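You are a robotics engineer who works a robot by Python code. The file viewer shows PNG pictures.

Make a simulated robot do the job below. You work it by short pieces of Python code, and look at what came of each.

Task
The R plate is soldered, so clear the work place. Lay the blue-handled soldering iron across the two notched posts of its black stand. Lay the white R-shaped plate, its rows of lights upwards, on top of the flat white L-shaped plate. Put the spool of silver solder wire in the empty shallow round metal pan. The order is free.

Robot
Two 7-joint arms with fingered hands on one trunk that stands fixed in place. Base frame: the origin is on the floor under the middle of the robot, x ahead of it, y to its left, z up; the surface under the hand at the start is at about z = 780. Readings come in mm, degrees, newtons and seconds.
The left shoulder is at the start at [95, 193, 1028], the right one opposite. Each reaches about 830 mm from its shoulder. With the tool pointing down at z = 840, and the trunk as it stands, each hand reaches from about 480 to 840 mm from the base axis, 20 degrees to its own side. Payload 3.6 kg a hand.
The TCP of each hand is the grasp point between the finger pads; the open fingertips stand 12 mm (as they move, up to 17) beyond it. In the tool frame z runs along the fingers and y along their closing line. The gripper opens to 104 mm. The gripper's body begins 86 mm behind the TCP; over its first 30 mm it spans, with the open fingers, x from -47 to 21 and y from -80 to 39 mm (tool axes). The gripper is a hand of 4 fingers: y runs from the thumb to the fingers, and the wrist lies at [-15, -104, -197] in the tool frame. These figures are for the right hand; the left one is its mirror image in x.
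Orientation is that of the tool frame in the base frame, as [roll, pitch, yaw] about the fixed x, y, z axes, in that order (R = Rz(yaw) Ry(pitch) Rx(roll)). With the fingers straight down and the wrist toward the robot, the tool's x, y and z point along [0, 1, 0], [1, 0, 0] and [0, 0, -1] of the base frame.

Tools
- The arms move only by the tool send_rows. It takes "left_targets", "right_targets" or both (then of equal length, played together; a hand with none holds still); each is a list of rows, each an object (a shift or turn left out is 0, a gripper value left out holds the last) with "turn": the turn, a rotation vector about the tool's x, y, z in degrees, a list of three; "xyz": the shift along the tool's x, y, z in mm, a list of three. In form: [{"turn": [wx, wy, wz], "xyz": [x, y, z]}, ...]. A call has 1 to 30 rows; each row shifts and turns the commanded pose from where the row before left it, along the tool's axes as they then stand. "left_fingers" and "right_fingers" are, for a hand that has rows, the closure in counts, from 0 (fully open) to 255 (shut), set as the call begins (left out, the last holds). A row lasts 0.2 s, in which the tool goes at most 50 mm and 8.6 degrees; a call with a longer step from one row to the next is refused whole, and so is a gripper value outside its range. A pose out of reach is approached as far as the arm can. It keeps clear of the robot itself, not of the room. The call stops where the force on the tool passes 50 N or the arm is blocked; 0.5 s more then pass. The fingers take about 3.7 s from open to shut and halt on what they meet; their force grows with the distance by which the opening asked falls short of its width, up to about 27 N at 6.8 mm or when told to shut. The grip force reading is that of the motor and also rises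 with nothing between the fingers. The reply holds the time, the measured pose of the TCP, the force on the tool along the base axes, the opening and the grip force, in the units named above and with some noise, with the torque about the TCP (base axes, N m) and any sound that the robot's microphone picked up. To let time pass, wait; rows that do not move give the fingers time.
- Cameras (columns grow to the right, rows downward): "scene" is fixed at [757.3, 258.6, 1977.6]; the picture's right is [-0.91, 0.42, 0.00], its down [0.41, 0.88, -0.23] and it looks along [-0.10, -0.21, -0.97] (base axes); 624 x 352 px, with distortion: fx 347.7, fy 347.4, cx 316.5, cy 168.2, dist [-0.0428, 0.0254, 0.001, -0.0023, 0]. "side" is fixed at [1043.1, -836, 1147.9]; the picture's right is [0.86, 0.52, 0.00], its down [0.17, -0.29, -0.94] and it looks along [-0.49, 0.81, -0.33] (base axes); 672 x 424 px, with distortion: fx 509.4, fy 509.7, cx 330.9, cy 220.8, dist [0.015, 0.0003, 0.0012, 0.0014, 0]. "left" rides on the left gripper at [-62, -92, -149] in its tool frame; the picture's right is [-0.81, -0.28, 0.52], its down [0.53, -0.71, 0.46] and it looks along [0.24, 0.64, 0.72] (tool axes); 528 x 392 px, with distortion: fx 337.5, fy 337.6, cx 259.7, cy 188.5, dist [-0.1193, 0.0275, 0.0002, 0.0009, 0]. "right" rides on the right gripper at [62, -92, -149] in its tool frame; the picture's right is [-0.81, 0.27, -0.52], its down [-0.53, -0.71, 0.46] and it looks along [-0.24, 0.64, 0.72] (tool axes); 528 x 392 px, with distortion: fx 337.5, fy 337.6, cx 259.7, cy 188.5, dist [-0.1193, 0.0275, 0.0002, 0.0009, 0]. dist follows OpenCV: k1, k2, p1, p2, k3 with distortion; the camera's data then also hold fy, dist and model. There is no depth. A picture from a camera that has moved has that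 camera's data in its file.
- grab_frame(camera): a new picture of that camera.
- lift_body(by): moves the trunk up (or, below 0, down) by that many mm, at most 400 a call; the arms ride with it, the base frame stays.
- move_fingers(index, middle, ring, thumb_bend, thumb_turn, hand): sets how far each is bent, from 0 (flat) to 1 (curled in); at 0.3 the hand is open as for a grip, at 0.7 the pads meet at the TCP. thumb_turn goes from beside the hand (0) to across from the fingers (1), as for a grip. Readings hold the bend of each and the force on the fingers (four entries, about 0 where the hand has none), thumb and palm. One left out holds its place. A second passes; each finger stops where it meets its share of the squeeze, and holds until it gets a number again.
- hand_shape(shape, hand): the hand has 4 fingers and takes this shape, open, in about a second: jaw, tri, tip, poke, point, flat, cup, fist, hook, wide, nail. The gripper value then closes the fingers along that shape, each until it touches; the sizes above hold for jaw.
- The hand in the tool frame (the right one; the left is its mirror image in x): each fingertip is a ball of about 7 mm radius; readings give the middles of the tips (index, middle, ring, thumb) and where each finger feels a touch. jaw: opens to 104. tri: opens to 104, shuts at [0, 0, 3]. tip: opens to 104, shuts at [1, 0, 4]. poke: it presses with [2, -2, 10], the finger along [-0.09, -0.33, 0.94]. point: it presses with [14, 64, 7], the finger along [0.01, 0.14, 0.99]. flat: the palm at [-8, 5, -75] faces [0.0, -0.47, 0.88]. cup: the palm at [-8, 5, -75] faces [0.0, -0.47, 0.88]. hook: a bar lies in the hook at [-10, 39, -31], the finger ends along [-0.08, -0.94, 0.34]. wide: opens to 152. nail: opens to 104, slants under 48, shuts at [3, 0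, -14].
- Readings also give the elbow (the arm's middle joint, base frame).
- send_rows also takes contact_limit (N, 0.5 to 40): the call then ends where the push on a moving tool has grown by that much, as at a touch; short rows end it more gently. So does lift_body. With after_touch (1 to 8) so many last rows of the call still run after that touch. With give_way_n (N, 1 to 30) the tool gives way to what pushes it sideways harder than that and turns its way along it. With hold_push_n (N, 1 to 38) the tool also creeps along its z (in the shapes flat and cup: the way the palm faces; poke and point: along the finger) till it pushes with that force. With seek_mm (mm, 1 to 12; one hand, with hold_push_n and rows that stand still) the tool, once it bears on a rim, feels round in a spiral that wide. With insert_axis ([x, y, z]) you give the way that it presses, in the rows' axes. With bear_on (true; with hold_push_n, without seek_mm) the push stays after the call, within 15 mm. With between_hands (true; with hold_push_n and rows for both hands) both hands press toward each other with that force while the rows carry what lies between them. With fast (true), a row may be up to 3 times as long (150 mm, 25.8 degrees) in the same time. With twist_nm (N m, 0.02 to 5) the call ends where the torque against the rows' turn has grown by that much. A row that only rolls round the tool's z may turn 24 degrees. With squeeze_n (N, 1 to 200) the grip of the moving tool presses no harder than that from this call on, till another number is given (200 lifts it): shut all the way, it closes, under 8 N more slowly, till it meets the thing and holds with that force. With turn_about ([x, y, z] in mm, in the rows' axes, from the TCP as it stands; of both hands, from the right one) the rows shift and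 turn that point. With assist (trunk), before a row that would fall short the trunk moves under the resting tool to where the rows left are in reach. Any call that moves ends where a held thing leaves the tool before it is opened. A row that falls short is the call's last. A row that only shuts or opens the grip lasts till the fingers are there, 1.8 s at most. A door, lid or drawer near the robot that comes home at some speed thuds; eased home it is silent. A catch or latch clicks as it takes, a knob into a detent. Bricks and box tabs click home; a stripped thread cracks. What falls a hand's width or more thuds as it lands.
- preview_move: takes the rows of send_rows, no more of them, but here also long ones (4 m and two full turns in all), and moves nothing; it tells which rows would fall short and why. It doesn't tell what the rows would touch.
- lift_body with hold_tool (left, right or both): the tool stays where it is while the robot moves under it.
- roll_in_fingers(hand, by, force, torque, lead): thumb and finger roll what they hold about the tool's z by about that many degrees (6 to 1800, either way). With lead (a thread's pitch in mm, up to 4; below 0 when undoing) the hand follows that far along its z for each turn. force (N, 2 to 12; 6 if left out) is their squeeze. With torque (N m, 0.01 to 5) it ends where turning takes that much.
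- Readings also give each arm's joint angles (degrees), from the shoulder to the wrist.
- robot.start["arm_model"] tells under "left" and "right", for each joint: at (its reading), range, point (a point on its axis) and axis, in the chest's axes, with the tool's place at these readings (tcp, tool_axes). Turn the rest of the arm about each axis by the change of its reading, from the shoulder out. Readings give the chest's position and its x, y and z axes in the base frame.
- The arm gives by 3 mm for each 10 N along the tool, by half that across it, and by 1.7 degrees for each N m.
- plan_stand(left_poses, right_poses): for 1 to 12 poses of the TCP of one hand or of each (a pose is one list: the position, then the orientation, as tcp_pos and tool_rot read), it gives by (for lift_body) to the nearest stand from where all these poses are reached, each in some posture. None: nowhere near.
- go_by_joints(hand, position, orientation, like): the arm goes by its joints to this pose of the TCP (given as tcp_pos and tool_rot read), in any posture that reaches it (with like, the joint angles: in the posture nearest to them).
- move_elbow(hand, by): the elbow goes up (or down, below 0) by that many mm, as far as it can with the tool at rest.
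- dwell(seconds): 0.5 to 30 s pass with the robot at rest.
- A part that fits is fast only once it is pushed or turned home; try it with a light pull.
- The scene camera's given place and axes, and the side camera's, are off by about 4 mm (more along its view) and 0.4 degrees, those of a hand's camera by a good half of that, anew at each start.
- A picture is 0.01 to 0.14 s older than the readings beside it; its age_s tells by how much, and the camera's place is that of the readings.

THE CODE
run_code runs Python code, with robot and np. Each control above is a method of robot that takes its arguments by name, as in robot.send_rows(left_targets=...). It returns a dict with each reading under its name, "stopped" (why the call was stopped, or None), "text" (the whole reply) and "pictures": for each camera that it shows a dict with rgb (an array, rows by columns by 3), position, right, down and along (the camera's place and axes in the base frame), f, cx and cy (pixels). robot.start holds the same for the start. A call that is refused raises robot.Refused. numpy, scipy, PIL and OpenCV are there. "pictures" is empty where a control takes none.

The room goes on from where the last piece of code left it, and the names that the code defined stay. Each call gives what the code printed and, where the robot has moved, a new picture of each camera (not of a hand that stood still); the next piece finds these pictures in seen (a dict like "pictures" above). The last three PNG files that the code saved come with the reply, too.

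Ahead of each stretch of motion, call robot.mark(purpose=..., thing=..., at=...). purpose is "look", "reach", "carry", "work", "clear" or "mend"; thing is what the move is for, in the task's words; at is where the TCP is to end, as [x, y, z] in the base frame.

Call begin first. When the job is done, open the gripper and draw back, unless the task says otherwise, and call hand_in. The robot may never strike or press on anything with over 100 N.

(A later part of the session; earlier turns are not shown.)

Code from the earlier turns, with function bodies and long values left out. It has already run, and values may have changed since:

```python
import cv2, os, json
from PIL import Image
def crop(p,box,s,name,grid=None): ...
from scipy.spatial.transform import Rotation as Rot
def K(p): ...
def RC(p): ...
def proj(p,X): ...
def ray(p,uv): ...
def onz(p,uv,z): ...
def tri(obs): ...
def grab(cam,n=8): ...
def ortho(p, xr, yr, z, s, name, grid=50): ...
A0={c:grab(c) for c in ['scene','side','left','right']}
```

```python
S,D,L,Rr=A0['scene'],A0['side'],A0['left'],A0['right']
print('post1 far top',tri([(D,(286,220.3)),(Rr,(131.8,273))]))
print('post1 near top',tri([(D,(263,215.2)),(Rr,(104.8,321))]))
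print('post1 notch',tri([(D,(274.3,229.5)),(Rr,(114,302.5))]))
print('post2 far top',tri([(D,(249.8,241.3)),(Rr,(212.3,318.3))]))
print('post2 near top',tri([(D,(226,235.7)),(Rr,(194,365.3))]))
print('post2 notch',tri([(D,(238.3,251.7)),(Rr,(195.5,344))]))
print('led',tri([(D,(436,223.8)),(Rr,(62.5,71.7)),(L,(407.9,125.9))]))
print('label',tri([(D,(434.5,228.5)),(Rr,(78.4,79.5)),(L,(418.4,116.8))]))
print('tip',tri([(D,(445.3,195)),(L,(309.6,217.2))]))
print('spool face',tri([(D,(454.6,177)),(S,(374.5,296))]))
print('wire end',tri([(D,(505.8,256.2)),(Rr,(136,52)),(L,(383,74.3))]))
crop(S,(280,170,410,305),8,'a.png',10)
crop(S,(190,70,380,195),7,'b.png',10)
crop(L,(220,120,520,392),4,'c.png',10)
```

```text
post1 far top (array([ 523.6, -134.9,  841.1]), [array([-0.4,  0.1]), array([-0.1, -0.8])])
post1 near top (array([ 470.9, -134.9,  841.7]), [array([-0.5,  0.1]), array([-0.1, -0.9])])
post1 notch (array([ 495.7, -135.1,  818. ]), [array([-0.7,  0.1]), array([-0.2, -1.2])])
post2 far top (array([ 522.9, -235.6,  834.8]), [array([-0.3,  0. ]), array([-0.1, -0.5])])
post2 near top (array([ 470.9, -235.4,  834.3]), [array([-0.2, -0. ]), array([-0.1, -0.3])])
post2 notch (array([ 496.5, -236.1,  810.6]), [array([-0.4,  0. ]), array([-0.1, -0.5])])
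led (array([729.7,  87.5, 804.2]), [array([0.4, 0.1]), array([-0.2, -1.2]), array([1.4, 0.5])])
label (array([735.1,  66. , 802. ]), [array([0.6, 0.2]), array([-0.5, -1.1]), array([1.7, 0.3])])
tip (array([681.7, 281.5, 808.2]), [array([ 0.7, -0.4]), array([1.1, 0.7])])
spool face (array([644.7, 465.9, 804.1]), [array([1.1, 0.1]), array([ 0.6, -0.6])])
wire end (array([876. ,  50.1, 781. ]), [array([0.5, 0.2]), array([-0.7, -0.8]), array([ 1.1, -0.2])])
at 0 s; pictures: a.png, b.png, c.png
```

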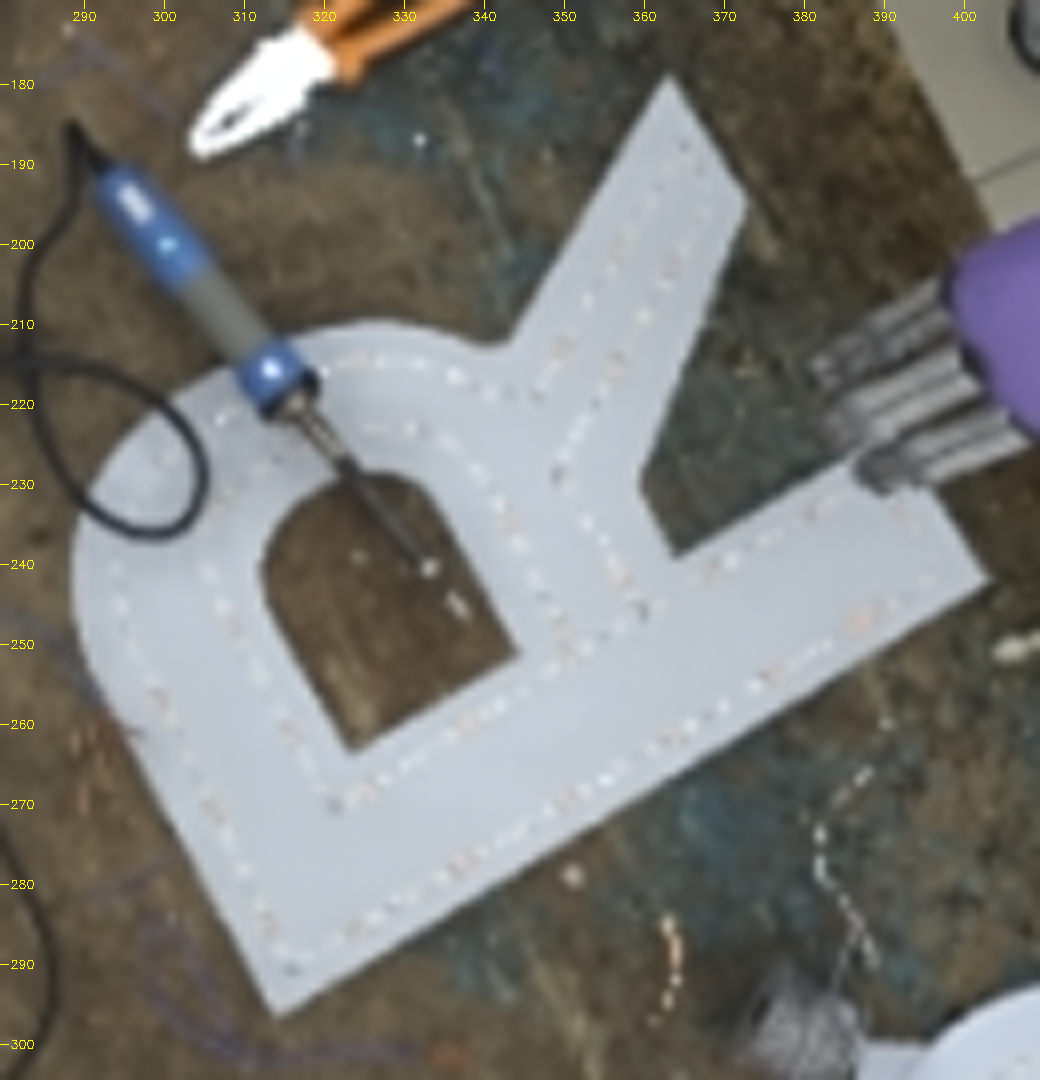

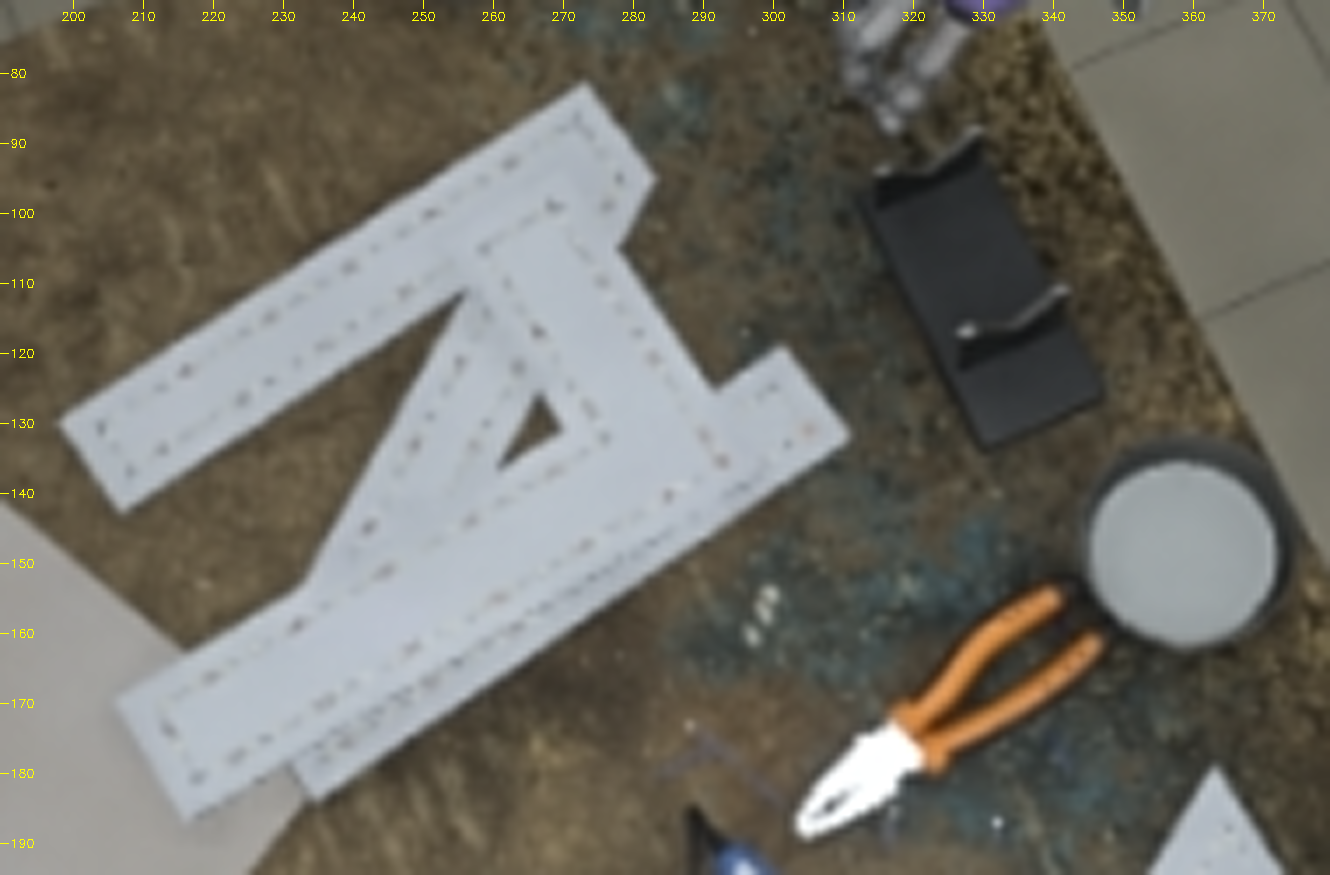

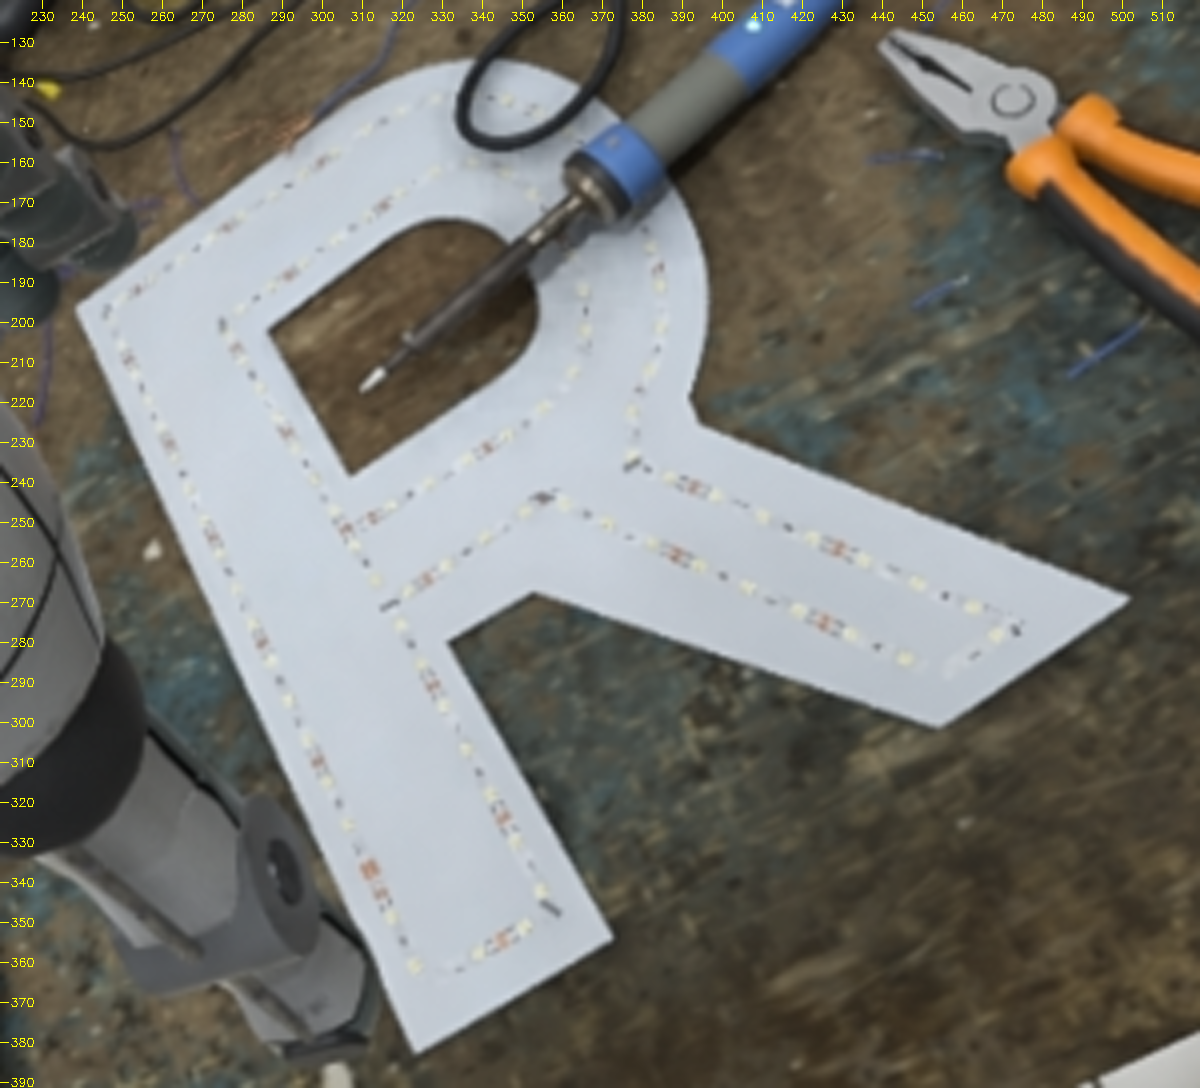

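```python
crop(D,(335,175,525,240),8,'a.png',10)
crop(D,(245,250,565,385),5,'b.png',10)
crop(Rr,(135,55,315,290),5,'c.png',10)
```

```text
at 0 s; pictures: a.png, b.png, c.png
```

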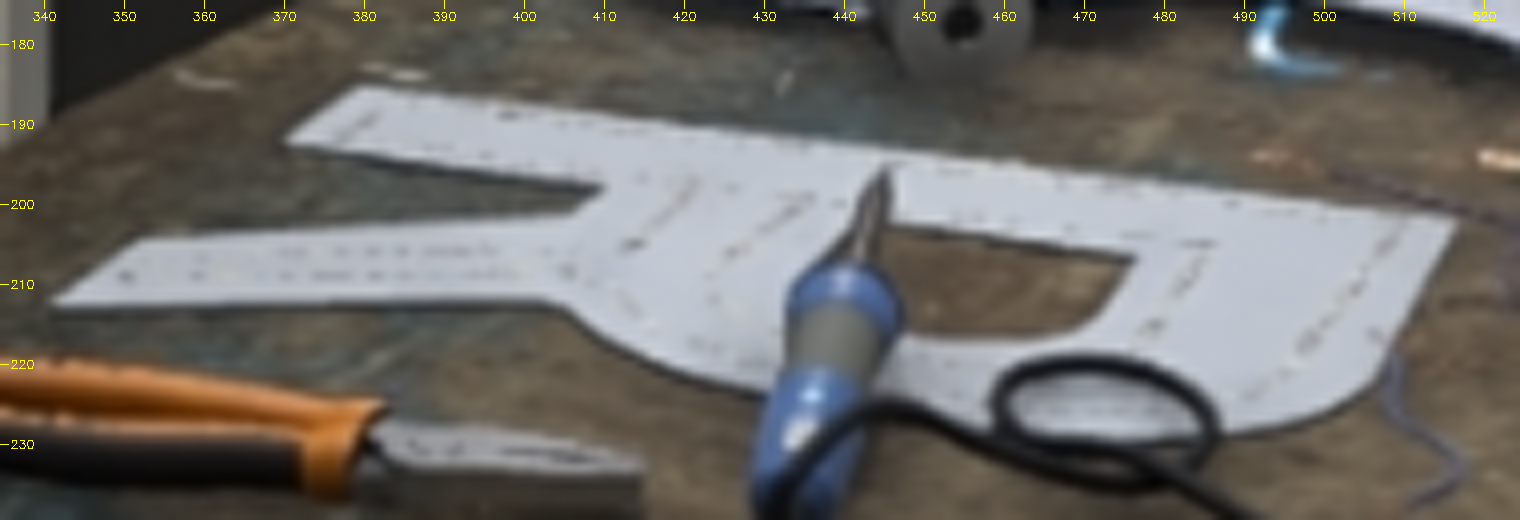

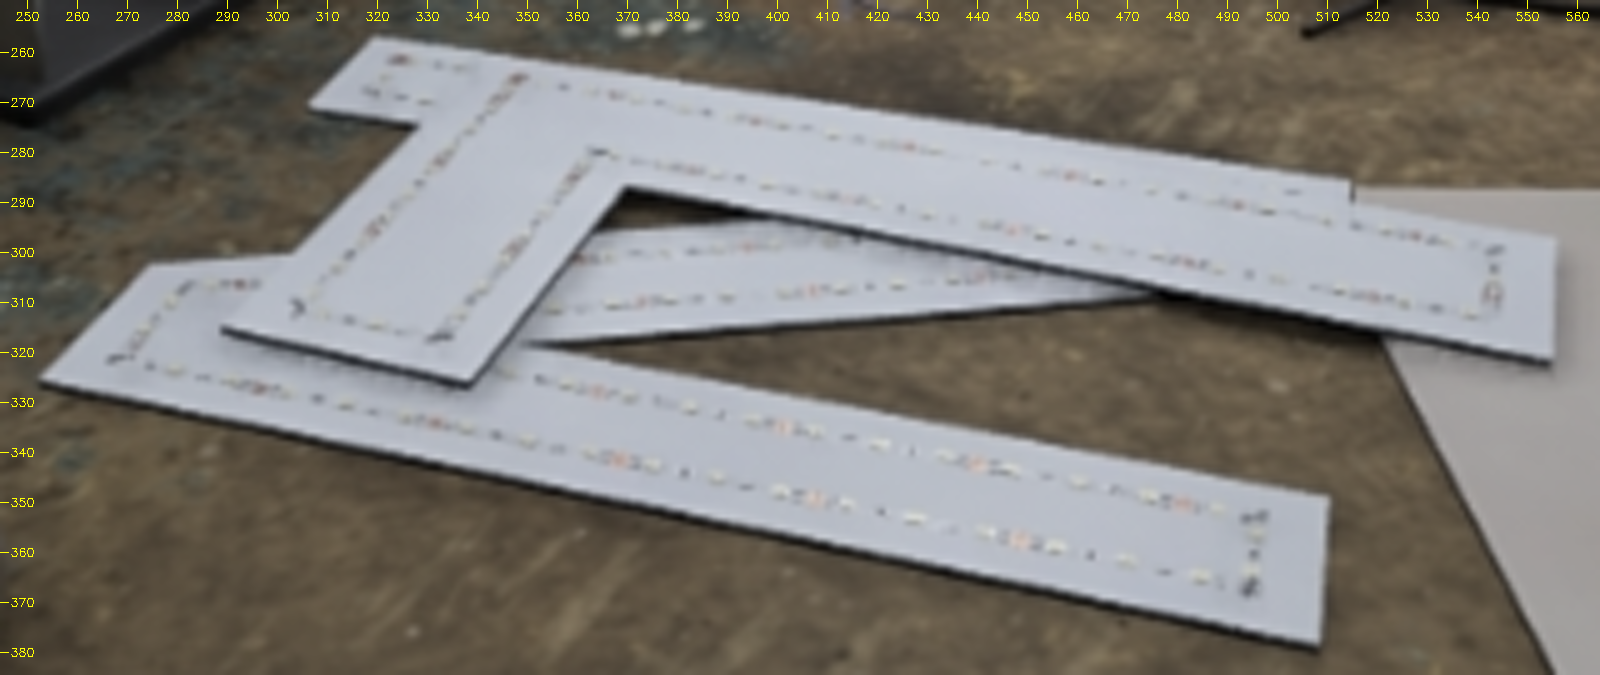

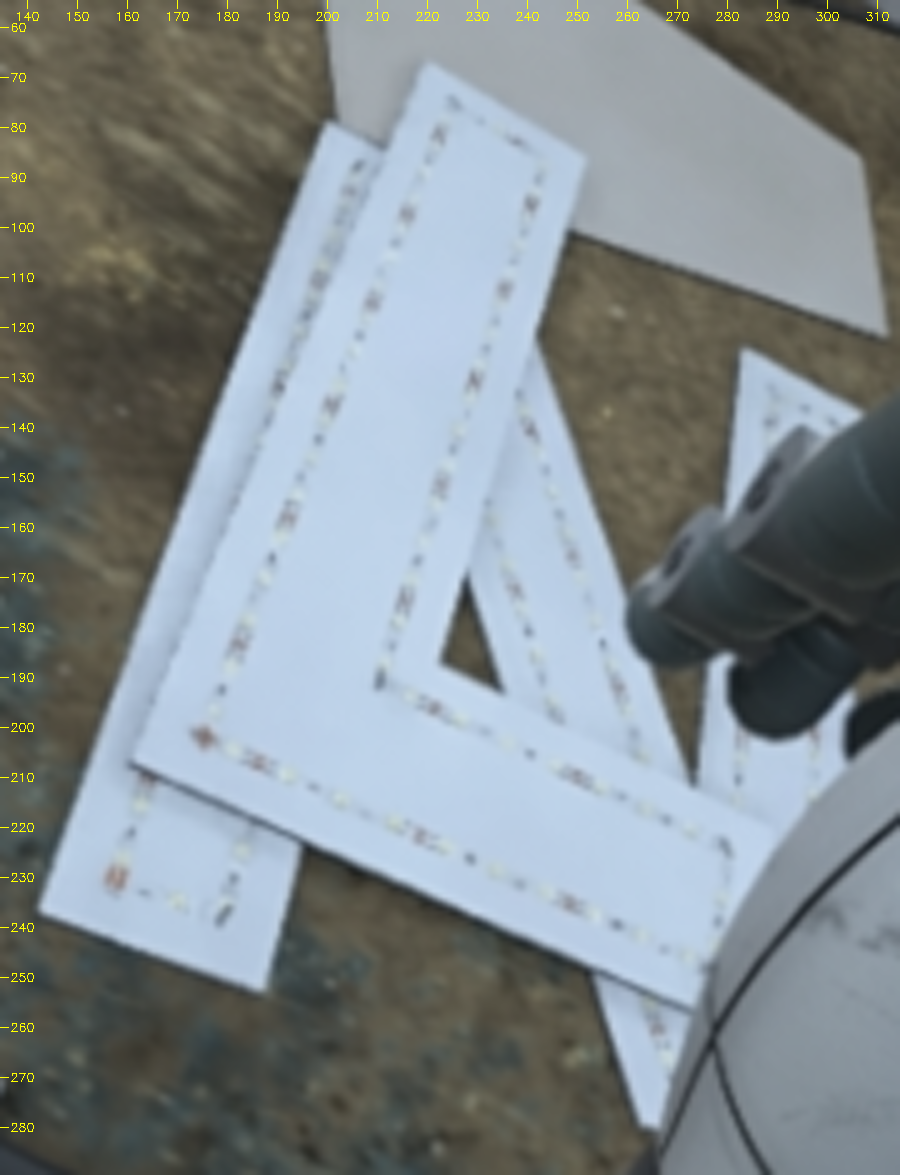

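```python
from scipy.optimize import least_squares
obs={
'R_tl':dict(S=(314,297),L=(238.3,196.7),D=(516.8,202)),
'R_bl':dict(S=(403.3,241.8),L=(323.2,383),D=(379.3,185.2)),
'R_b2':dict(L=(372.9,354),D=(369.8,192.2)),
'R_c1':dict(S=(364,239.4),L=(331.3,279.8),D=(410.5,197.4)),
'R_c2':dict(S=(359.3,230),L=(353,267.3),D=(405.7,201.2)),
'R_l1':dict(S=(373.2,194.8),L=(454.5,301.4),D=(351.8,204.3)),
'R_l2':dict(S=(363.2,178.3),L=(502.5,269),D=(340.3,212.7)),
'R_h1':dict(S=(323.6,264),L=(286.3,202),D=(477,206.3)),
'R_h2':dict(S=(344.8,251.5),L=(307,238.8)),
'N1':dict(S=(311.3,131.8),R=(142.2,236.8),D=(319.2,256.8)),
'N2':dict(S=(301.5,118.5),R=(187.6,253),D=(306,270.9)),
'N3':dict(S=(283.4,95),R=(263,279.5),D=(274.3,302.5)),
'N4':dict(S=(273.2,81.2),D=(252.3,325.3)),
'N5':dict(S=(197.6,130),D=(508.6,378)),
'N6':dict(S=(207,143.3),D=(510.6,348.8),R=(283,123.8)),
'N7':dict(S=(234.7,184.4),D=(514.8,285.6),R=(200,78.8)),
'L1':dict(S=(216.3,187),D=(556,297.3),R=(220,66.5)),
'L2':dict(S=(205.7,169.8),D=(555,321.2),R=(251.8,86)),
'L3':dict(S=(270.3,131),D=(369.6,286.6),R=(222.5,187.2)),
'p1f':dict(D=(286,220.3),R=(131.8,273),S=(327.5,116.8)),
'p1n':dict(D=(263,215.2),R=(104.8,321),S=(341,111.1)),
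'p1v':dict(D=(274.3,229.5),R=(114,302.5)),
'p2f':dict(D=(249.8,241.3),R=(212.3,318.3),S=(315.6,94.2)),
'p2n':dict(D=(226,235.7),R=(194,365.3),S=(328.6,88.6)),
'p2v':dict(D=(238.3,251.7),R=(195.5,344)),
'led':dict(D=(436,223.8),R=(62.5,71.7),L=(407.9,125.9),S=(300.5,200)),
'label':dict(D=(434.5,228.5),R=(78.4,79.5),L=(418.4,116.8),S=(296.3,194.8)),
'tip':dict(D=(445.3,195),L=(309.6,217.2),S=(338.3,247.2)),
'wire':dict(D=(505.8,256.2),R=(136,52),L=(383,74.3)),
'spoolf':dict(D=(454.6,177),S=(374.5,296)),
'cu':dict(R=(83.8,27.2),L=(345.8,108.6)),
}
cams=dict(S=S,D=D,L=L,R=Rr); cn=list(cams); pn=list(obs)
def adj(p,d):
    q=dict(p); M=RC(p)
    q['position']=p['position']+M.T@d[:3]
    M2=(M.T@Rot.from_rotvec(np.radians(d[3:])).as_matrix()).T
    q['right'],q['down'],q['along']=M2; return q
sig=dict(S=[3,3,5,.3,.3,.3],D=[3,3,5,.3,.3,.3],L=[1.7,1.7,2.5,.18,.18,.18],R=[1.7,1.7,2.5,.18,.18,.18])
X0=np.array([tri([(cams[c],uv) for c,uv in obs[n].items()])[0] for n in pn])
def res(v):
    r=[];cc={}
    for i,c in enumerate(cn):
        d=v[6*i:6*i+6]; cc[c]=adj(cams[c],d); r+=list(d/np.array(sig[c]))
    X=v[24:].reshape(-1,3)
    for n,x in zip(pn,X):
        for c,uv in obs[n].items(): r+=list((proj(cc[c],x)[0]-uv)/0.35)
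    zs=np.array([x[2] for n,x in zip(pn,X) if n[0] in 'R']); r+=list((zs-zs.mean())/0.3)
    zs=np.array([x[2] for n,x in zip(pn,X) if n[0] in 'N']); r+=list((zs-zs.mean())/0.5)
    return np.array(r)
sol=least_squares(res,np.r_[np.zeros(24),X0.ravel()])
print(sol.cost,len(sol.fun)); CD={c:sol.x[6*i:6*i+6] for i,c in enumerate(cn)}
for c in cn: print(c,CD[c].round(2))
PT=dict(zip(pn,sol.x[24:].reshape(-1,3)))
for n in pn: print(n,PT[n].round(1))
```

```text
20.00123473215225 214
S [ 1.52  0.22 -1.53  0.04  0.26  0.29]
D [1.23 1.32 0.09 0.05 0.01 0.07]
L [ 1.02  0.33 -3.67  0.06  0.08 -0.1 ]
R [-0.26 -1.36  2.36  0.04  0.04  0.13]
R_tl [821.4 392.1 782.2]
R_bl [474.2 360.5 782.3]
R_b2 [481.3 287.2 782.2]
R_c1 [590.7 295.8 782.4]
R_c2 [591.8 260.7 782.3]
R_l1 [493.2 172.3 782.3]
R_l2 [499.7 106.5 782.2]
R_h1 [749.6 310.4 782.3]
R_h2 [667.7 303.8 782.3]
N1 [ 592.5 -127.4  782. ]
N2 [ 604.5 -188.9  781.8]
N3 [ 625.9 -304.7  781.9]
N4 [ 638.7 -371.6  781.9]
N5 [ 963.5 -309.1  782. ]
N6 [ 951.8 -247.6  781.9]
N7 [916.9 -65.2 781.9]
L1 [978.9 -81.4 786.1]
L2 [ 988.9 -155.   785.9]
L3 [ 726.4 -192.3  785.7]
p1f [ 525.6 -134.7  841.1]
p1n [ 473.  -134.6  841.6]
p1v [ 497.6 -134.9  818. ]
p2f [ 525.  -234.9  834.5]
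p2n [ 473.1 -234.7  834. ]
p2v [ 498.6 -235.5  810.4]
led [730.7  85.7 804.6]
label [736.2  64.1 802.5]
tip [682.7 280.6 807.2]
wire [877.   48.1 781.5]
spoolf [642.7 469.8 802.7]
cu [858.7 138.1 779.1]
at 0 s; pictures: none, as the robot has not moved
```

```python
key=dict(scene='S',side='D',left='L',right='R')
def cal(p,cam): return adj(p,CD[key[cam]])
def G(cam,n=6): return cal(grab(cam,n),cam)
Sc,Dc,Lc,Rc=[cal(A0[c],c) for c in ['scene','side','left','right']]
rear,e=tri([(Lc,(429.5,112.5)),(Rc,(89.5,91)),(Sc,(292.5,190.3))]);print('rear',rear,e)
tip=PT['tip']; ax=(tip-rear)/np.linalg.norm(tip-rear); print(ax,np.linalg.norm(tip-rear))
def strip(p,o,ax,s0,s1,w,sc):
    v=o+ax*100-p['position']; n=np.cross(v,ax); n/=np.linalg.norm(n)
    ss=np.arange(s0,s1,1/sc); ts=np.arange(-w,w,1/sc); SS,TT=np.meshgrid(ss,ts)
    uv=proj(p,o+SS.reshape(-1,1)*ax+TT.reshape(-1,1)*n).astype(np.float32)
    im=cv2.remap(p['rgb'],uv[:,0].reshape(SS.shape),uv[:,1].reshape(SS.shape),cv2.INTER_CUBIC)
    for s in range(s0,s1,10):
        X=int((s-s0)*sc); cv2.line(im,(X,0),(X,10),(255,255,0),1); cv2.putText(im,str(s),(X-8,22),0,0.35,(255,255,0),1)
        for t in (-10,0,10): cv2.circle(im,(X,int((w+t)*sc)),1,(255,0,0),-1)
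    return im
Image.fromarray(np.vstack([strip(p,rear,ax,-40,250,30,5) for p in (Lc,Rc,Sc)])).save('a.png')
# R outline
outer_px=[(238.3,196.7),(300,149),(312,141),(325,135.5),(338,134),(350,135.5),(362,140),(375,149),(386,163),(393,176),(396.5,192),(395.5,206),(392,219),(394,225),(502.5,269),(454.5,301.4),(353,267.3),(331.3,279.8),(372.9,354),(323.2,383)]
hole_px=[(286.3,202),(316,179),(324,175),(332,174),(340,175.5),(347,181),(352,188),(354.2,197),(353,205),(347,213),(307,238.8)]
Ro=np.array([onz(Lc,u,782.3)[:2] for u in outer_px]); Rh=np.array([onz(Lc,u,782.3)[:2] for u in hole_px])
def ac(P):
    m=cv2.moments(P.astype(np.float32)); return m['m00'],np.array([m['m10'],m['m01']])/m['m00']
a1,c1=ac(Ro);a2,c2=ac(Rh); Rcom=(a1*c1-a2*c2)/(a1-a2); print(a1-a2,Rcom); print(Ro.round(1),Rh.round(1))
crop(Lc,(170,130,330,392),4,'b.png',10)
crop(Dc,(230,10,420,130),7,'c.png',10)
```

```text
rear [740.5  44.  791.4] [array([ 0.1, -0.3]), array([1.8, 0.3]), array([0.6, 0.5])]
[-0.236965    0.96935776  0.06475439] 244.03755321062448
61637.504357761005 [667.4810576  266.75820564]
[[820.8 391.9]
 [835.1 246.5]
 [835.2 220.5]
 [828.8 195.8]
 [814.6 175.7]
 [796.7 160.8]
 [774.1 149.4]
 [744.1 141.7]
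 [710.4 141.3]
 [684.1 144.7]
 [658.2 154.3]
 [639.8 166.7]
 [625.3 180.8]
 [616.  183. ]
 [499.6 106.6]
 [493.2 172.2]
 [591.7 260.7]
 [591.  296. ]
 [481.1 287.2]
 [474.4 360.8]] [[749.5 310.3]
 [757.1 247.4]
 [755.1 232.5]
 [748.  220.4]
 [736.8 210.6]
 [720.4 205.9]
 [704.3 205.1]
 [688.3 209.4]
 [677.3 217.2]
 [670.8 231. ]
 [667.8 303.8]]
at 0 s; pictures: a.png, b.png, c.png
```

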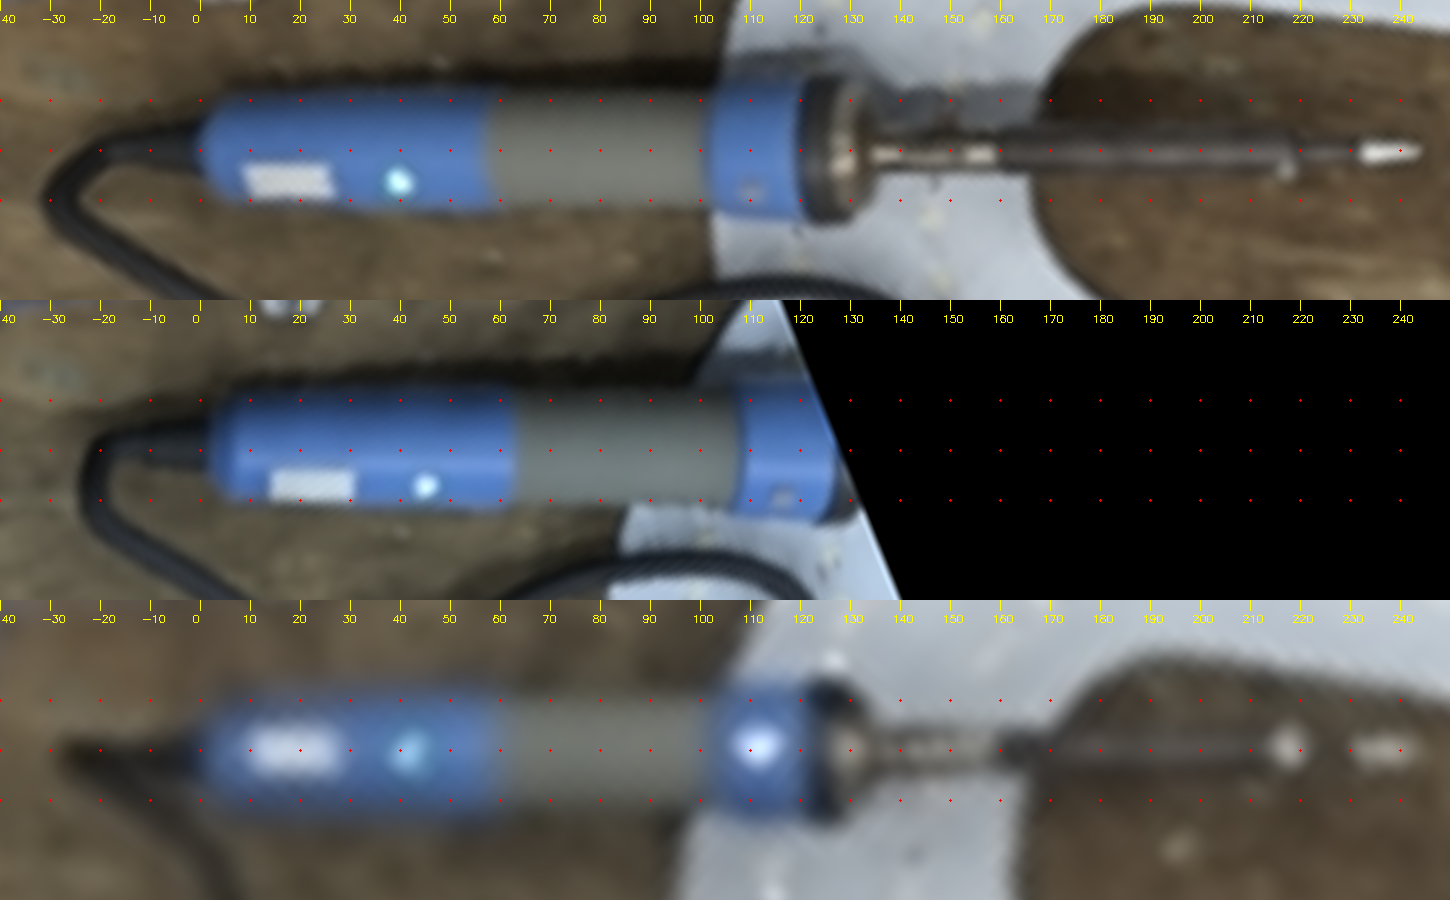

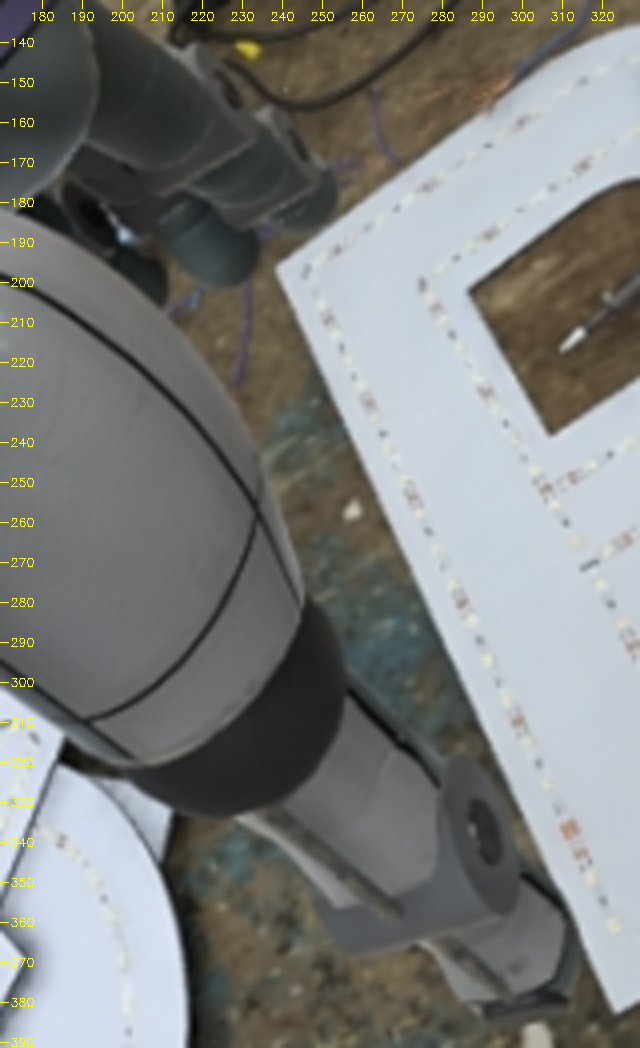

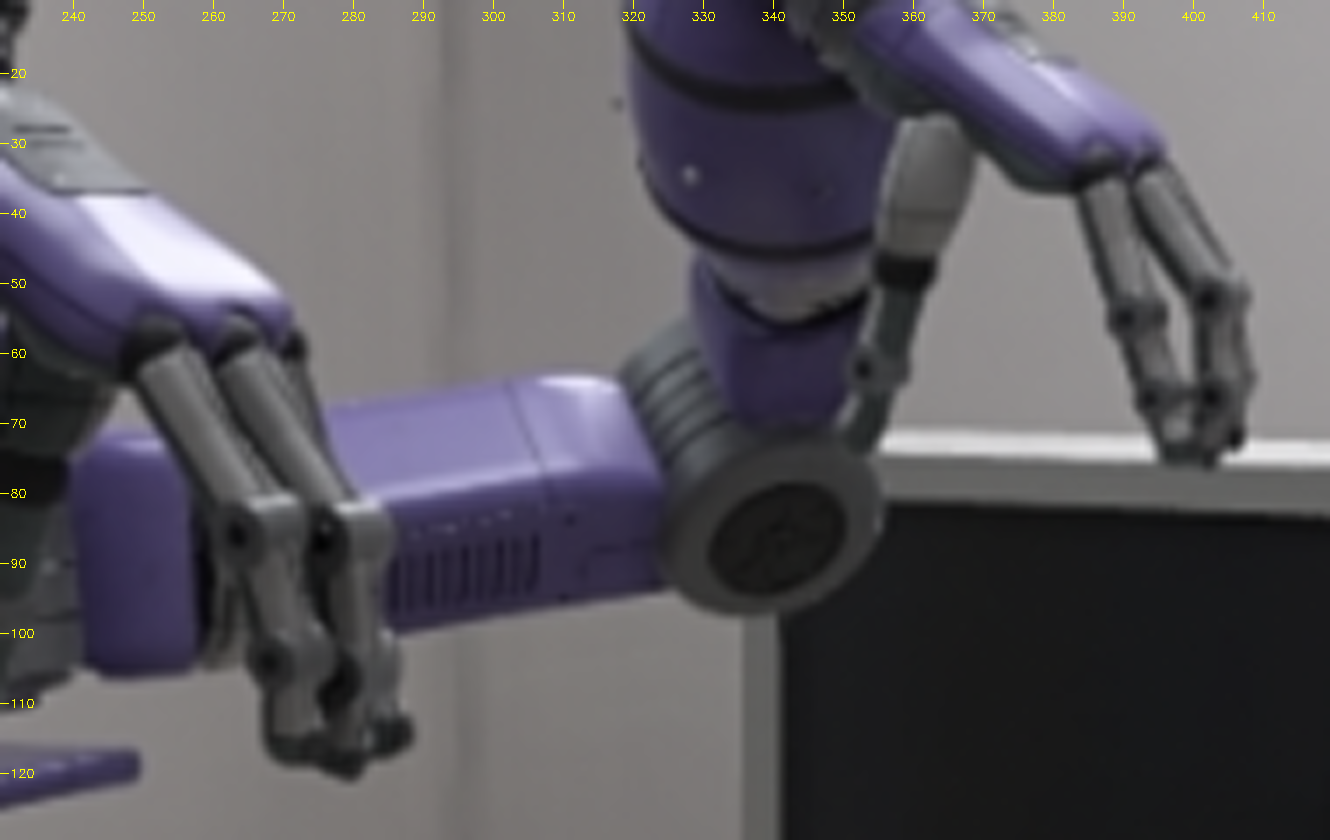

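```python
from scipy.spatial.transform import Slerp
from scipy.interpolate import PchipInterpolator
R0=np.array([[0,1,0],[1,0,0],[0,0,-1.]]).T
def Rz(a): return Rot.from_euler('z',a,degrees=True).as_matrix()
def Rx(a): return Rot.from_euler('x',a,degrees=True).as_matrix()
def Ry(a): return Rot.from_euler('y',a,degrees=True).as_matrix()
def eul(R): return Rot.from_matrix(R).as_euler('xyz',degrees=True)
last=dict(robot.start)
def upd(r):
    global last
    last.update({k:v for k,v in r.items()}); return r
def pose(h): return np.array(last[h+'_tcp_pos'],float),Rot.from_euler('xyz',last[h+'_tool_rot'],degrees=True).as_matrix()
def show(h,r=None):
    r=r or last
    print('t',r['time'],'stopped',r['stopped'])
    for k in ['tcp_pos','tool_rot','ft_force','ft_torque','opening','grip_force','bend','finger forces','fingertips','joint angles','elbow']:
        print('  ',k,r.get(h+'_'+k))
    for l in r['text'].split('\n'):
        if not l.startswith(('left_','right_','time','chest a','trunk')) or 'touch' in l or 'mean' in l: print('   |',l)
def curve(pts,rad=60):
    pts=[np.array(p,float) for p in pts]; out=[pts[0]]
    for a,b,c in zip(pts,pts[1:],pts[2:]):
        la,lc=np.linalg.norm(a-b),np.linalg.norm(c-b)
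        ra=min(rad,la*(0.75 if a is pts[0] else .5)); rc=min(rad,lc*(0.75 if c is pts[-1] else .5))
        p,q=b+(a-b)/la*ra,b+(c-b)/lc*rc
        for t in np.linspace(0,1,20): out.append((1-t)**2*p+2*t*(1-t)*b+t*t*q)
    out.append(pts[-1]); out=np.array(out)
    s=np.r_[0,np.cumsum(np.linalg.norm(np.diff(out,axis=0),axis=1)+1e-9)]
    return out,s
def plan(h,pts,R1=None,step=40,n=None,rad=60,rspan=(0,1),start=None,dstep=7):
    p0,Ra=start or pose(h); R1=Ra if R1 is None else R1
    C,s=curve([p0]+list(pts),rad)
    ang=np.degrees(Rot.from_matrix(Ra.T@R1).magnitude())
    if n is None: n=int(np.ceil(max(s[-1]/step,ang/(rspan[1]-rspan[0])/dstep)))+2
    w=np.ones(n)
    if n>=5: w[0]=w[-1]=.33; w[1]=w[-2]=.67
    elif n>=3: w[0]=w[-1]=.5
    u=np.cumsum(w)/w.sum()
    sl=Slerp([0,1],Rot.from_matrix([Ra,R1]))
    rows=[];p,R=p0,Ra
    for t in u:
        q=np.array([np.interp(t*s[-1],s,C[:,i]) for i in range(3)])
        Q=sl(np.clip((t-rspan[0])/(rspan[1]-rspan[0]),0,1)).as_matrix()
        rows.append(dict(xyz=(R.T@(q-p)).round(3).tolist(),turn=Rot.from_matrix(R.T@Q).as_rotvec(degrees=True).round(3).tolist())); p,R=q,Q
    return rows
def still(n): return [dict(xyz=[0,0,0]) for i in range(n)]
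def send(h,rows,fingers=None,**kw):
    a={h+'_targets':rows}
    if fingers is not None: a[h+'_fingers']=int(fingers)
    r=upd(robot.send_rows(**a,**kw)); show(h,r); return r
def prev(h,rows): print(robot.preview_move(**{h+'_targets':rows})['text'])
gI=rear+ax*91
yI=np.cross([0,0,-1.],ax); yI/=np.linalg.norm(yI); RI=np.array([ax,yI,np.cross(ax,yI)]).T
print(gI,RI,eul(RI))
tI=gI-RI[:,2]*4
preI=tI-RI[:,2]*65
r1=plan('right',[preI+[-25,-40,45],preI],RI,rad=80)
r2=plan('right',[tI],RI,start=(preI,RI))
RS=Rx(-2.3)@R0
r3=plan('right',[tI+[0,0,100],[498,-190,900],[498,-190,832]],RS,start=(tI,RI),n=10)
prev('right',r1+r2+r3)
for nm,h,p,R in [('Rgrip','left',[630,275,790],R0),('Rgrip','right',[630,275,790],R0),('Rplace','left',[810,-175,795],Rz(3)@R0),('Rplace','left',[780,-160,795],Rz(-30)@R0),('Rplace','right',[810,-175,795],Rz(3)@R0),('spool','left',[632,485,805],Rz(35)@R0),('pan','left',[470,0,810],Rz(-20)@R0)]:
    print(nm,h,robot.plan_stand(**{h+'_poses':[list(map(float,p))+eul(R).tolist()]})['text'])
```

```text
[718.93618517 132.21155579 797.2926492 ] [[-0.236965    0.97139649 -0.0153768 ]
 [ 0.96935776  0.23746338  0.06290218]
 [ 0.06475439  0.         -0.99790123]] [180.          -3.71275083 103.73687513]
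every row is in reach
right fingertips at the last pose, as now bent (base frame): [[556.0, -184.0, 829.0], [557.0, -201.0, 829.0], [557.0, -218.0, 833.0], [439.0, -191.0, 830.0]]
Rgrip left by: 0.0
Rgrip right by: None
Rplace left by: None
Rplace left by: None
Rplace right by: None
spool left by: -100.0
pan left by: 0.0
at 0 s; pictures: scene, side
```

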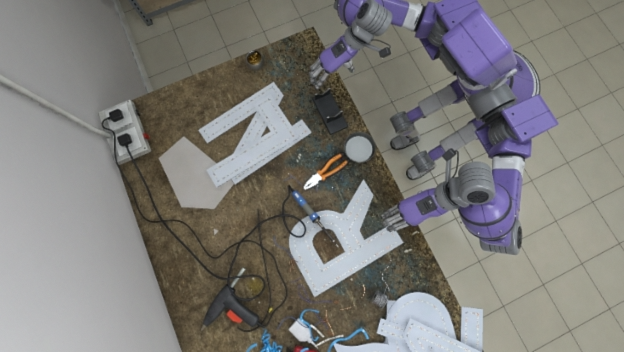

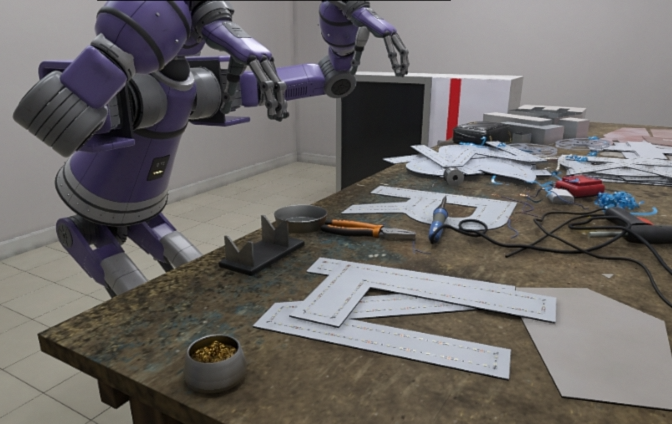

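```python
import time
def stand(h,p,R):
    r=robot.plan_stand(**{h+'_poses':[list(map(float,p))+eul(R).tolist()]}); return r.get('by',r['text'])
t0=time.time()
for h,p,yw in [('right',[760,-175,795],0),('right',[780,-175,795],0),('right',[800,-175,795],0),('right',[630,275,790],20),('right',[630,275,790],40),('right',[630,250,790],0),('right',[670,340,790],85),
  ('left',[720,-150,795],-30),('left',[740,-150,795],-30),('left',[700,-150,795],0),('left',[720,-150,795],0),('left',[760,-120,795],-30),('left',[700,-200,795],-30),('left',[700,-150,795],-85)]:
    print(h,p,yw,stand(h,p,Rz(yw)@R0))
print(time.time()-t0)
```

```text
right [760, -175, 795] 0 -200.0
right [780, -175, 795] 0 -200.0
right [800, -175, 795] 0 -200.0
right [630, 275, 790] 20 None
right [630, 275, 790] 40 None
right [630, 250, 790] 0 None
right [670, 340, 790] 85 None
left [720, -150, 795] -30 None
left [740, -150, 795] -30 None
left [700, -150, 795] 0 None
left [720, -150, 795] 0 None
left [760, -120, 795] -30 None
left [700, -200, 795] -30 None
left [700, -150, 795] -85 None
0.6004805564880371
at 0 s; pictures: scene, side
```

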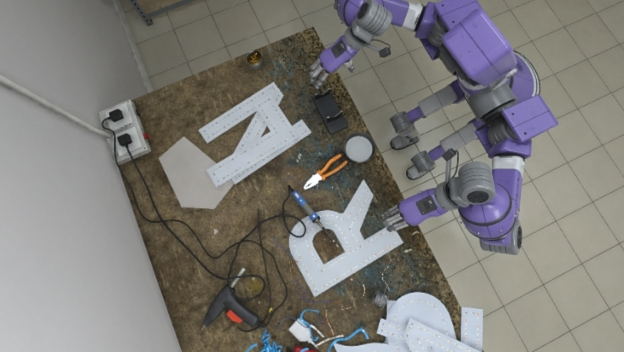

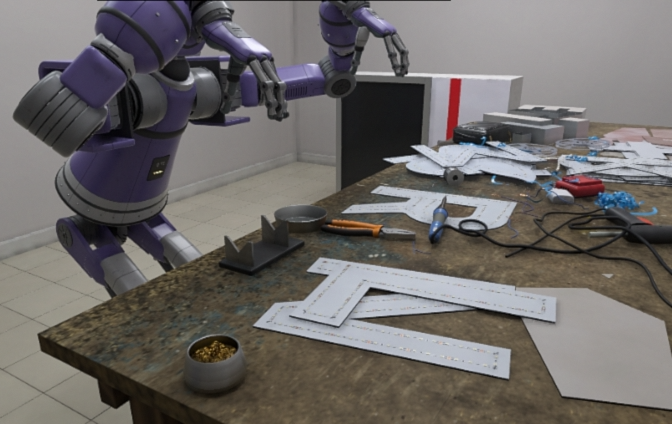

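```python
AM=robot.start['arm_model']
def fk(h,q,chest=None,pts=False):
    m=AM[h]; cp=np.array(last['chest position']) if chest is None else chest[0]; CA=np.array(last['chest axes']).T if chest is None else chest[1]
    R=np.eye(3);t=np.zeros(3);Ps=[];As=[]
    for i in range(7):
        a=np.array(m['axis'][i]);p=np.array(m['point'][i])
        Ps.append(cp+CA@(R@p+t));As.append(CA@R@a)
        Q=cv2.Rodrigues(a/np.linalg.norm(a)*np.radians(q[i]-m['at'][i]))[0]
        t=t+R@(p-Q@p);R=R@Q
    tp=cp+CA@(R@np.array(m['tcp'])+t);TR=CA@R@np.array(m['tool_axes']).T
    return (tp,TR,np.array(Ps),np.array(As)) if pts else (tp,TR)
def ik(h,p,R,q0=None,chest=None):
    rg=np.array(AM[h]['range']); q0=np.clip(np.array(last[h+'_joint angles'] if q0 is None else q0,float),rg[:,0]+.1,rg[:,1]-.1)
    def f(q):
        tp,TR=fk(h,q,chest); return np.r_[tp-p,cv2.Rodrigues(TR@R.T)[0].ravel()*200]
    def J(q):
        tp,TR,Ps,As=fk(h,q,chest,True); return np.vstack([np.cross(As,tp-Ps).T,As.T*200])*np.pi/180
    s=least_squares(f,q0,J,bounds=(rg[:,0],rg[:,1]),max_nfev=80); return s.x,np.linalg.norm(s.fun)
tp,TR,Ps,As=fk('right',AM['right']['at'],pts=True); print(tp,Ps.round(0)); print('in tool',((Ps-tp)@TR).round(0),(As@TR).round(2))
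tests=[('right',tI,13.7),('right',[810,-175,795],0),('right',[840,-175,795],0),('right',[630,275,790],0),('right',[630,275,790],20),('right',[630,275,790],40),('right',[570,195,790],-52),('right',[570,195,790],128),('right',[700,175,790],85),('right',[660,190,790],48),('right',[690,340,790],95),
  ('left',[720,-150,795],-30),('left',[700,-150,795],0),('left',[760,-120,795],-30),('left',[700,-200,795],-30),('left',[700,-150,795],-85)]
for h,p,yw in tests:
    q,e=ik(h,np.array(p),Rz(yw)@R0); print(h,p,yw,q.round(0),round(e,1))
    t=robot.preview_move(**{h+'_targets':plan(h,[p],Rz(yw)@R0,n=20)})['text']; print('    ',t.split('fingertips')[0][:400].replace('\n',' '))
```

```text
[ 495.98008 -174.89188 1040.96446] [[  95. -125. 1028.]
 [  95. -193. 1028.]
 [ 161. -259. 1028.]
 [ 329. -400. 1049.]
 [ 366. -340. 1116.]
 [ 392. -190. 1238.]
 [ 425. -190. 1194.]]
in tool [[  50. -401.   13.]
 [ -18. -401.   13.]
 [ -84. -335.   13.]
 [-225. -167.   -8.]
 [-166. -130.  -75.]
 [ -15. -104. -197.]
 [ -15.  -71. -153.]] [[-1.    0.    0.  ]
 [-0.    0.    1.  ]
 [-0.71  0.71  0.  ]
 [-0.5  -0.5  -0.71]
 [ 0.77  0.13 -0.63]
 [ 0.53 -0.68  0.51]
 [-0.    0.6   0.8 ]]
right [718.99769235 131.95994706 801.28425412] 13.7 [ 122.  -17.  -84.   23. -117.   56. -147.] 0.0
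     every row is in reach right 
right [810, -175, 795] 0 [ 122.    5.  -83.   11. -103.   49. -172.] 6.6
     right hand would fall short: row 19, 20 (row 19: joint 7 at its end (1 is at the shoulder); short by 5.0 mm and 0.0 degrees; the last pose is in reach with the trunk moved by -50.0 mm; with assist the robot looks for a place from which the rows are in reach) right 
right [840, -175, 795] 0 [ 122.    5.  -84.   11. -103.   44. -171.] 28.6
     right hand would fall short: row 18, 19, 20 (row 18: joint 7 at its end (1 is at the shoulder); short by 24.0 mm and 0.0 degrees; no clear posture reaches the last pose from here; with assist the robot looks for a place from which the rows are in reach) right 
right [630, 275, 790] 0 [ 120.  -23.  -90.   45. -133.   67. -105.] 36.7
     right hand would fall short: row 18, 19, 20 (row 18: joint 2 at its end (1 is at the shoulder); short by 31.0 mm and 0.0 degrees; no clear posture reaches the last pose from here; it does with the tool turned by [21.0, -21.0, 0.0] degrees about the base axes; with assist the robot looks for a place from which the rows are in reach) right 
right [630, 275, 790] 20 [ 120.  -23.  -90.   40. -124.   58. -128.] 20.1
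     right hand would fall short: row 18, 19, 20 (row 18: the arm would meet the robot's body; short by 5.0 mm and 0.0 degrees; no clear posture reaches the last pose from here; it does with the tool turned by [27.0, -13.0, 0.0] degrees about the base axes; with assist the robot looks for a place from which the rows are in reach) right 
right [630, 275, 790] 40 [ 121.  -23.  -90.   34. -109.   50. -157.] 12.8
     right hand would fall short: row 19, 20 (row 19: the arm would meet the robot's body; short by 13.0 mm and 1.0 degrees; no clear posture reaches the last pose from here; it does with the tool turned by [30.0, -3.0, 0.0] degrees about the base axes; with assist the robot looks for a place from which the rows are in reach) right 
right [570, 195, 790] -52 [ 121.  -23.  -90.   51. -127.  103.  -58.] 31.4
     right hand would fall short: row 18, 19, 20 (row 18: the arm would meet the robot's body; short by 26.0 mm and 3.0 degrees; no clear posture reaches the last pose from here; it does with the tool turned by [30.0, -4.0, 0.0] degrees about the base axes; with assist the robot looks for a place from which the rows are in reach) right 
right [570, 195, 790] 128 [ 138.  -19. -147.   36. -164.  -67. -107.] 40.7
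     right hand would fall short: row 10, 11, 12, 13, 14, 15, 16, 17, 18, 19, 20 (row 10: joint 7 at its end (1 is at the shoulder); short by 7.0 mm and 2.0 degrees; no clear posture reaches the last pose from here; it does with the tool turned by [19.0, -24.0, 0.0] degrees about the base axes; with assist the robot looks for a place from which the rows are in reach) right 
right [700, 175, 790] 85 [ 137.   -3. -124.   65.  -90.   17. -172.] 105.6
     right hand would fall short: row 13, 14, 15, 16, 17, 18, 19, 20 (row 13: joint 7 at its end (1 is at the shoulder); short by 25.0 mm and 5.0 degrees; no clear posture reaches the last pose from here; with assist the robot looks for a place from which the rows are in reach) right 
right [660, 190, 790] 48 [ 125.  -10.  -99.   43.  -90.   46. -172.] 6.1
     right hand would fall short: row 20 (row 20: joint 7 at its end (1 is at the shoulder); short by 8.0 mm and 1.0 degrees; another posture of the arm reaches the last pose; with assist the robot looks for a place from which the rows are in reach) right 
right [690, 340, 790] 95 [ 132.  -23. -126.   47.  -90.   12. -172.] 144.0
     right hand would fall short: row 12, 13, 14, 15, 16, 17, 18, 19, 20 (row 12: joint 7 at its end (1 is at the shoulder); short by 13.0 mm and 2.0 degrees; no clear posture reaches the last pose from here; with assist the robot looks for a place from which the rows are in reach) right 
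left [720, -150, 795] -30 [121. -22. -73.  11.  68. -50.   3.] 5.3
     left hand would fall short: row 20 (row 20: joint 2 at its end (1 is at the shoulder); short by 9.0 mm and 0.0 degrees; the last pose is in reach with the trunk moved by -50.0 mm; with assist the robot looks for a place from which the rows are in reach) left 
left [700, -150, 795] 0 [121. -22. -83.  23.  51. -64.  52.] 0.0
     every row is in reach left 
left [760, -120, 795] -30 [120. -18. -73.  11.  70. -47.  -1.] 22.5
     left hand would fall short: row 18, 19, 20 (row 18: the arm is stretched; short by 10.0 mm and 1.0 degrees; no clear posture reaches the last pose from here; it does with the tool turned by [-15.0, -26.0, 0.0] degrees about the base axes; with assist the robot looks for a place from which the rows are in reach) left 
left [700, -200, 795] -30 [122. -23. -90.  18.  77. -48.  16.] 11.6
     left hand would fall short: row 19, 20 (row 19: joint 2 at its end (1 is at the shoulder); short by 11.0 mm and 1.0 degrees; the last pose is in reach with the trunk moved by -150.0 mm; with assist the robot looks for a place from which the rows are in reach) left 
left [700, -150, 795] -85 [120. -17. -63.  11.  93. -63. -65.] 36.5
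     left hand would fall short: row 18, 19, 20 (row 18: the arm is stretched; short by 29.0 mm and 5.0 degrees; no clear posture reaches the last pose from here; with assist the robot looks for a place from which the rows are in reach) left
at 0 s; pictures: scene, side
```

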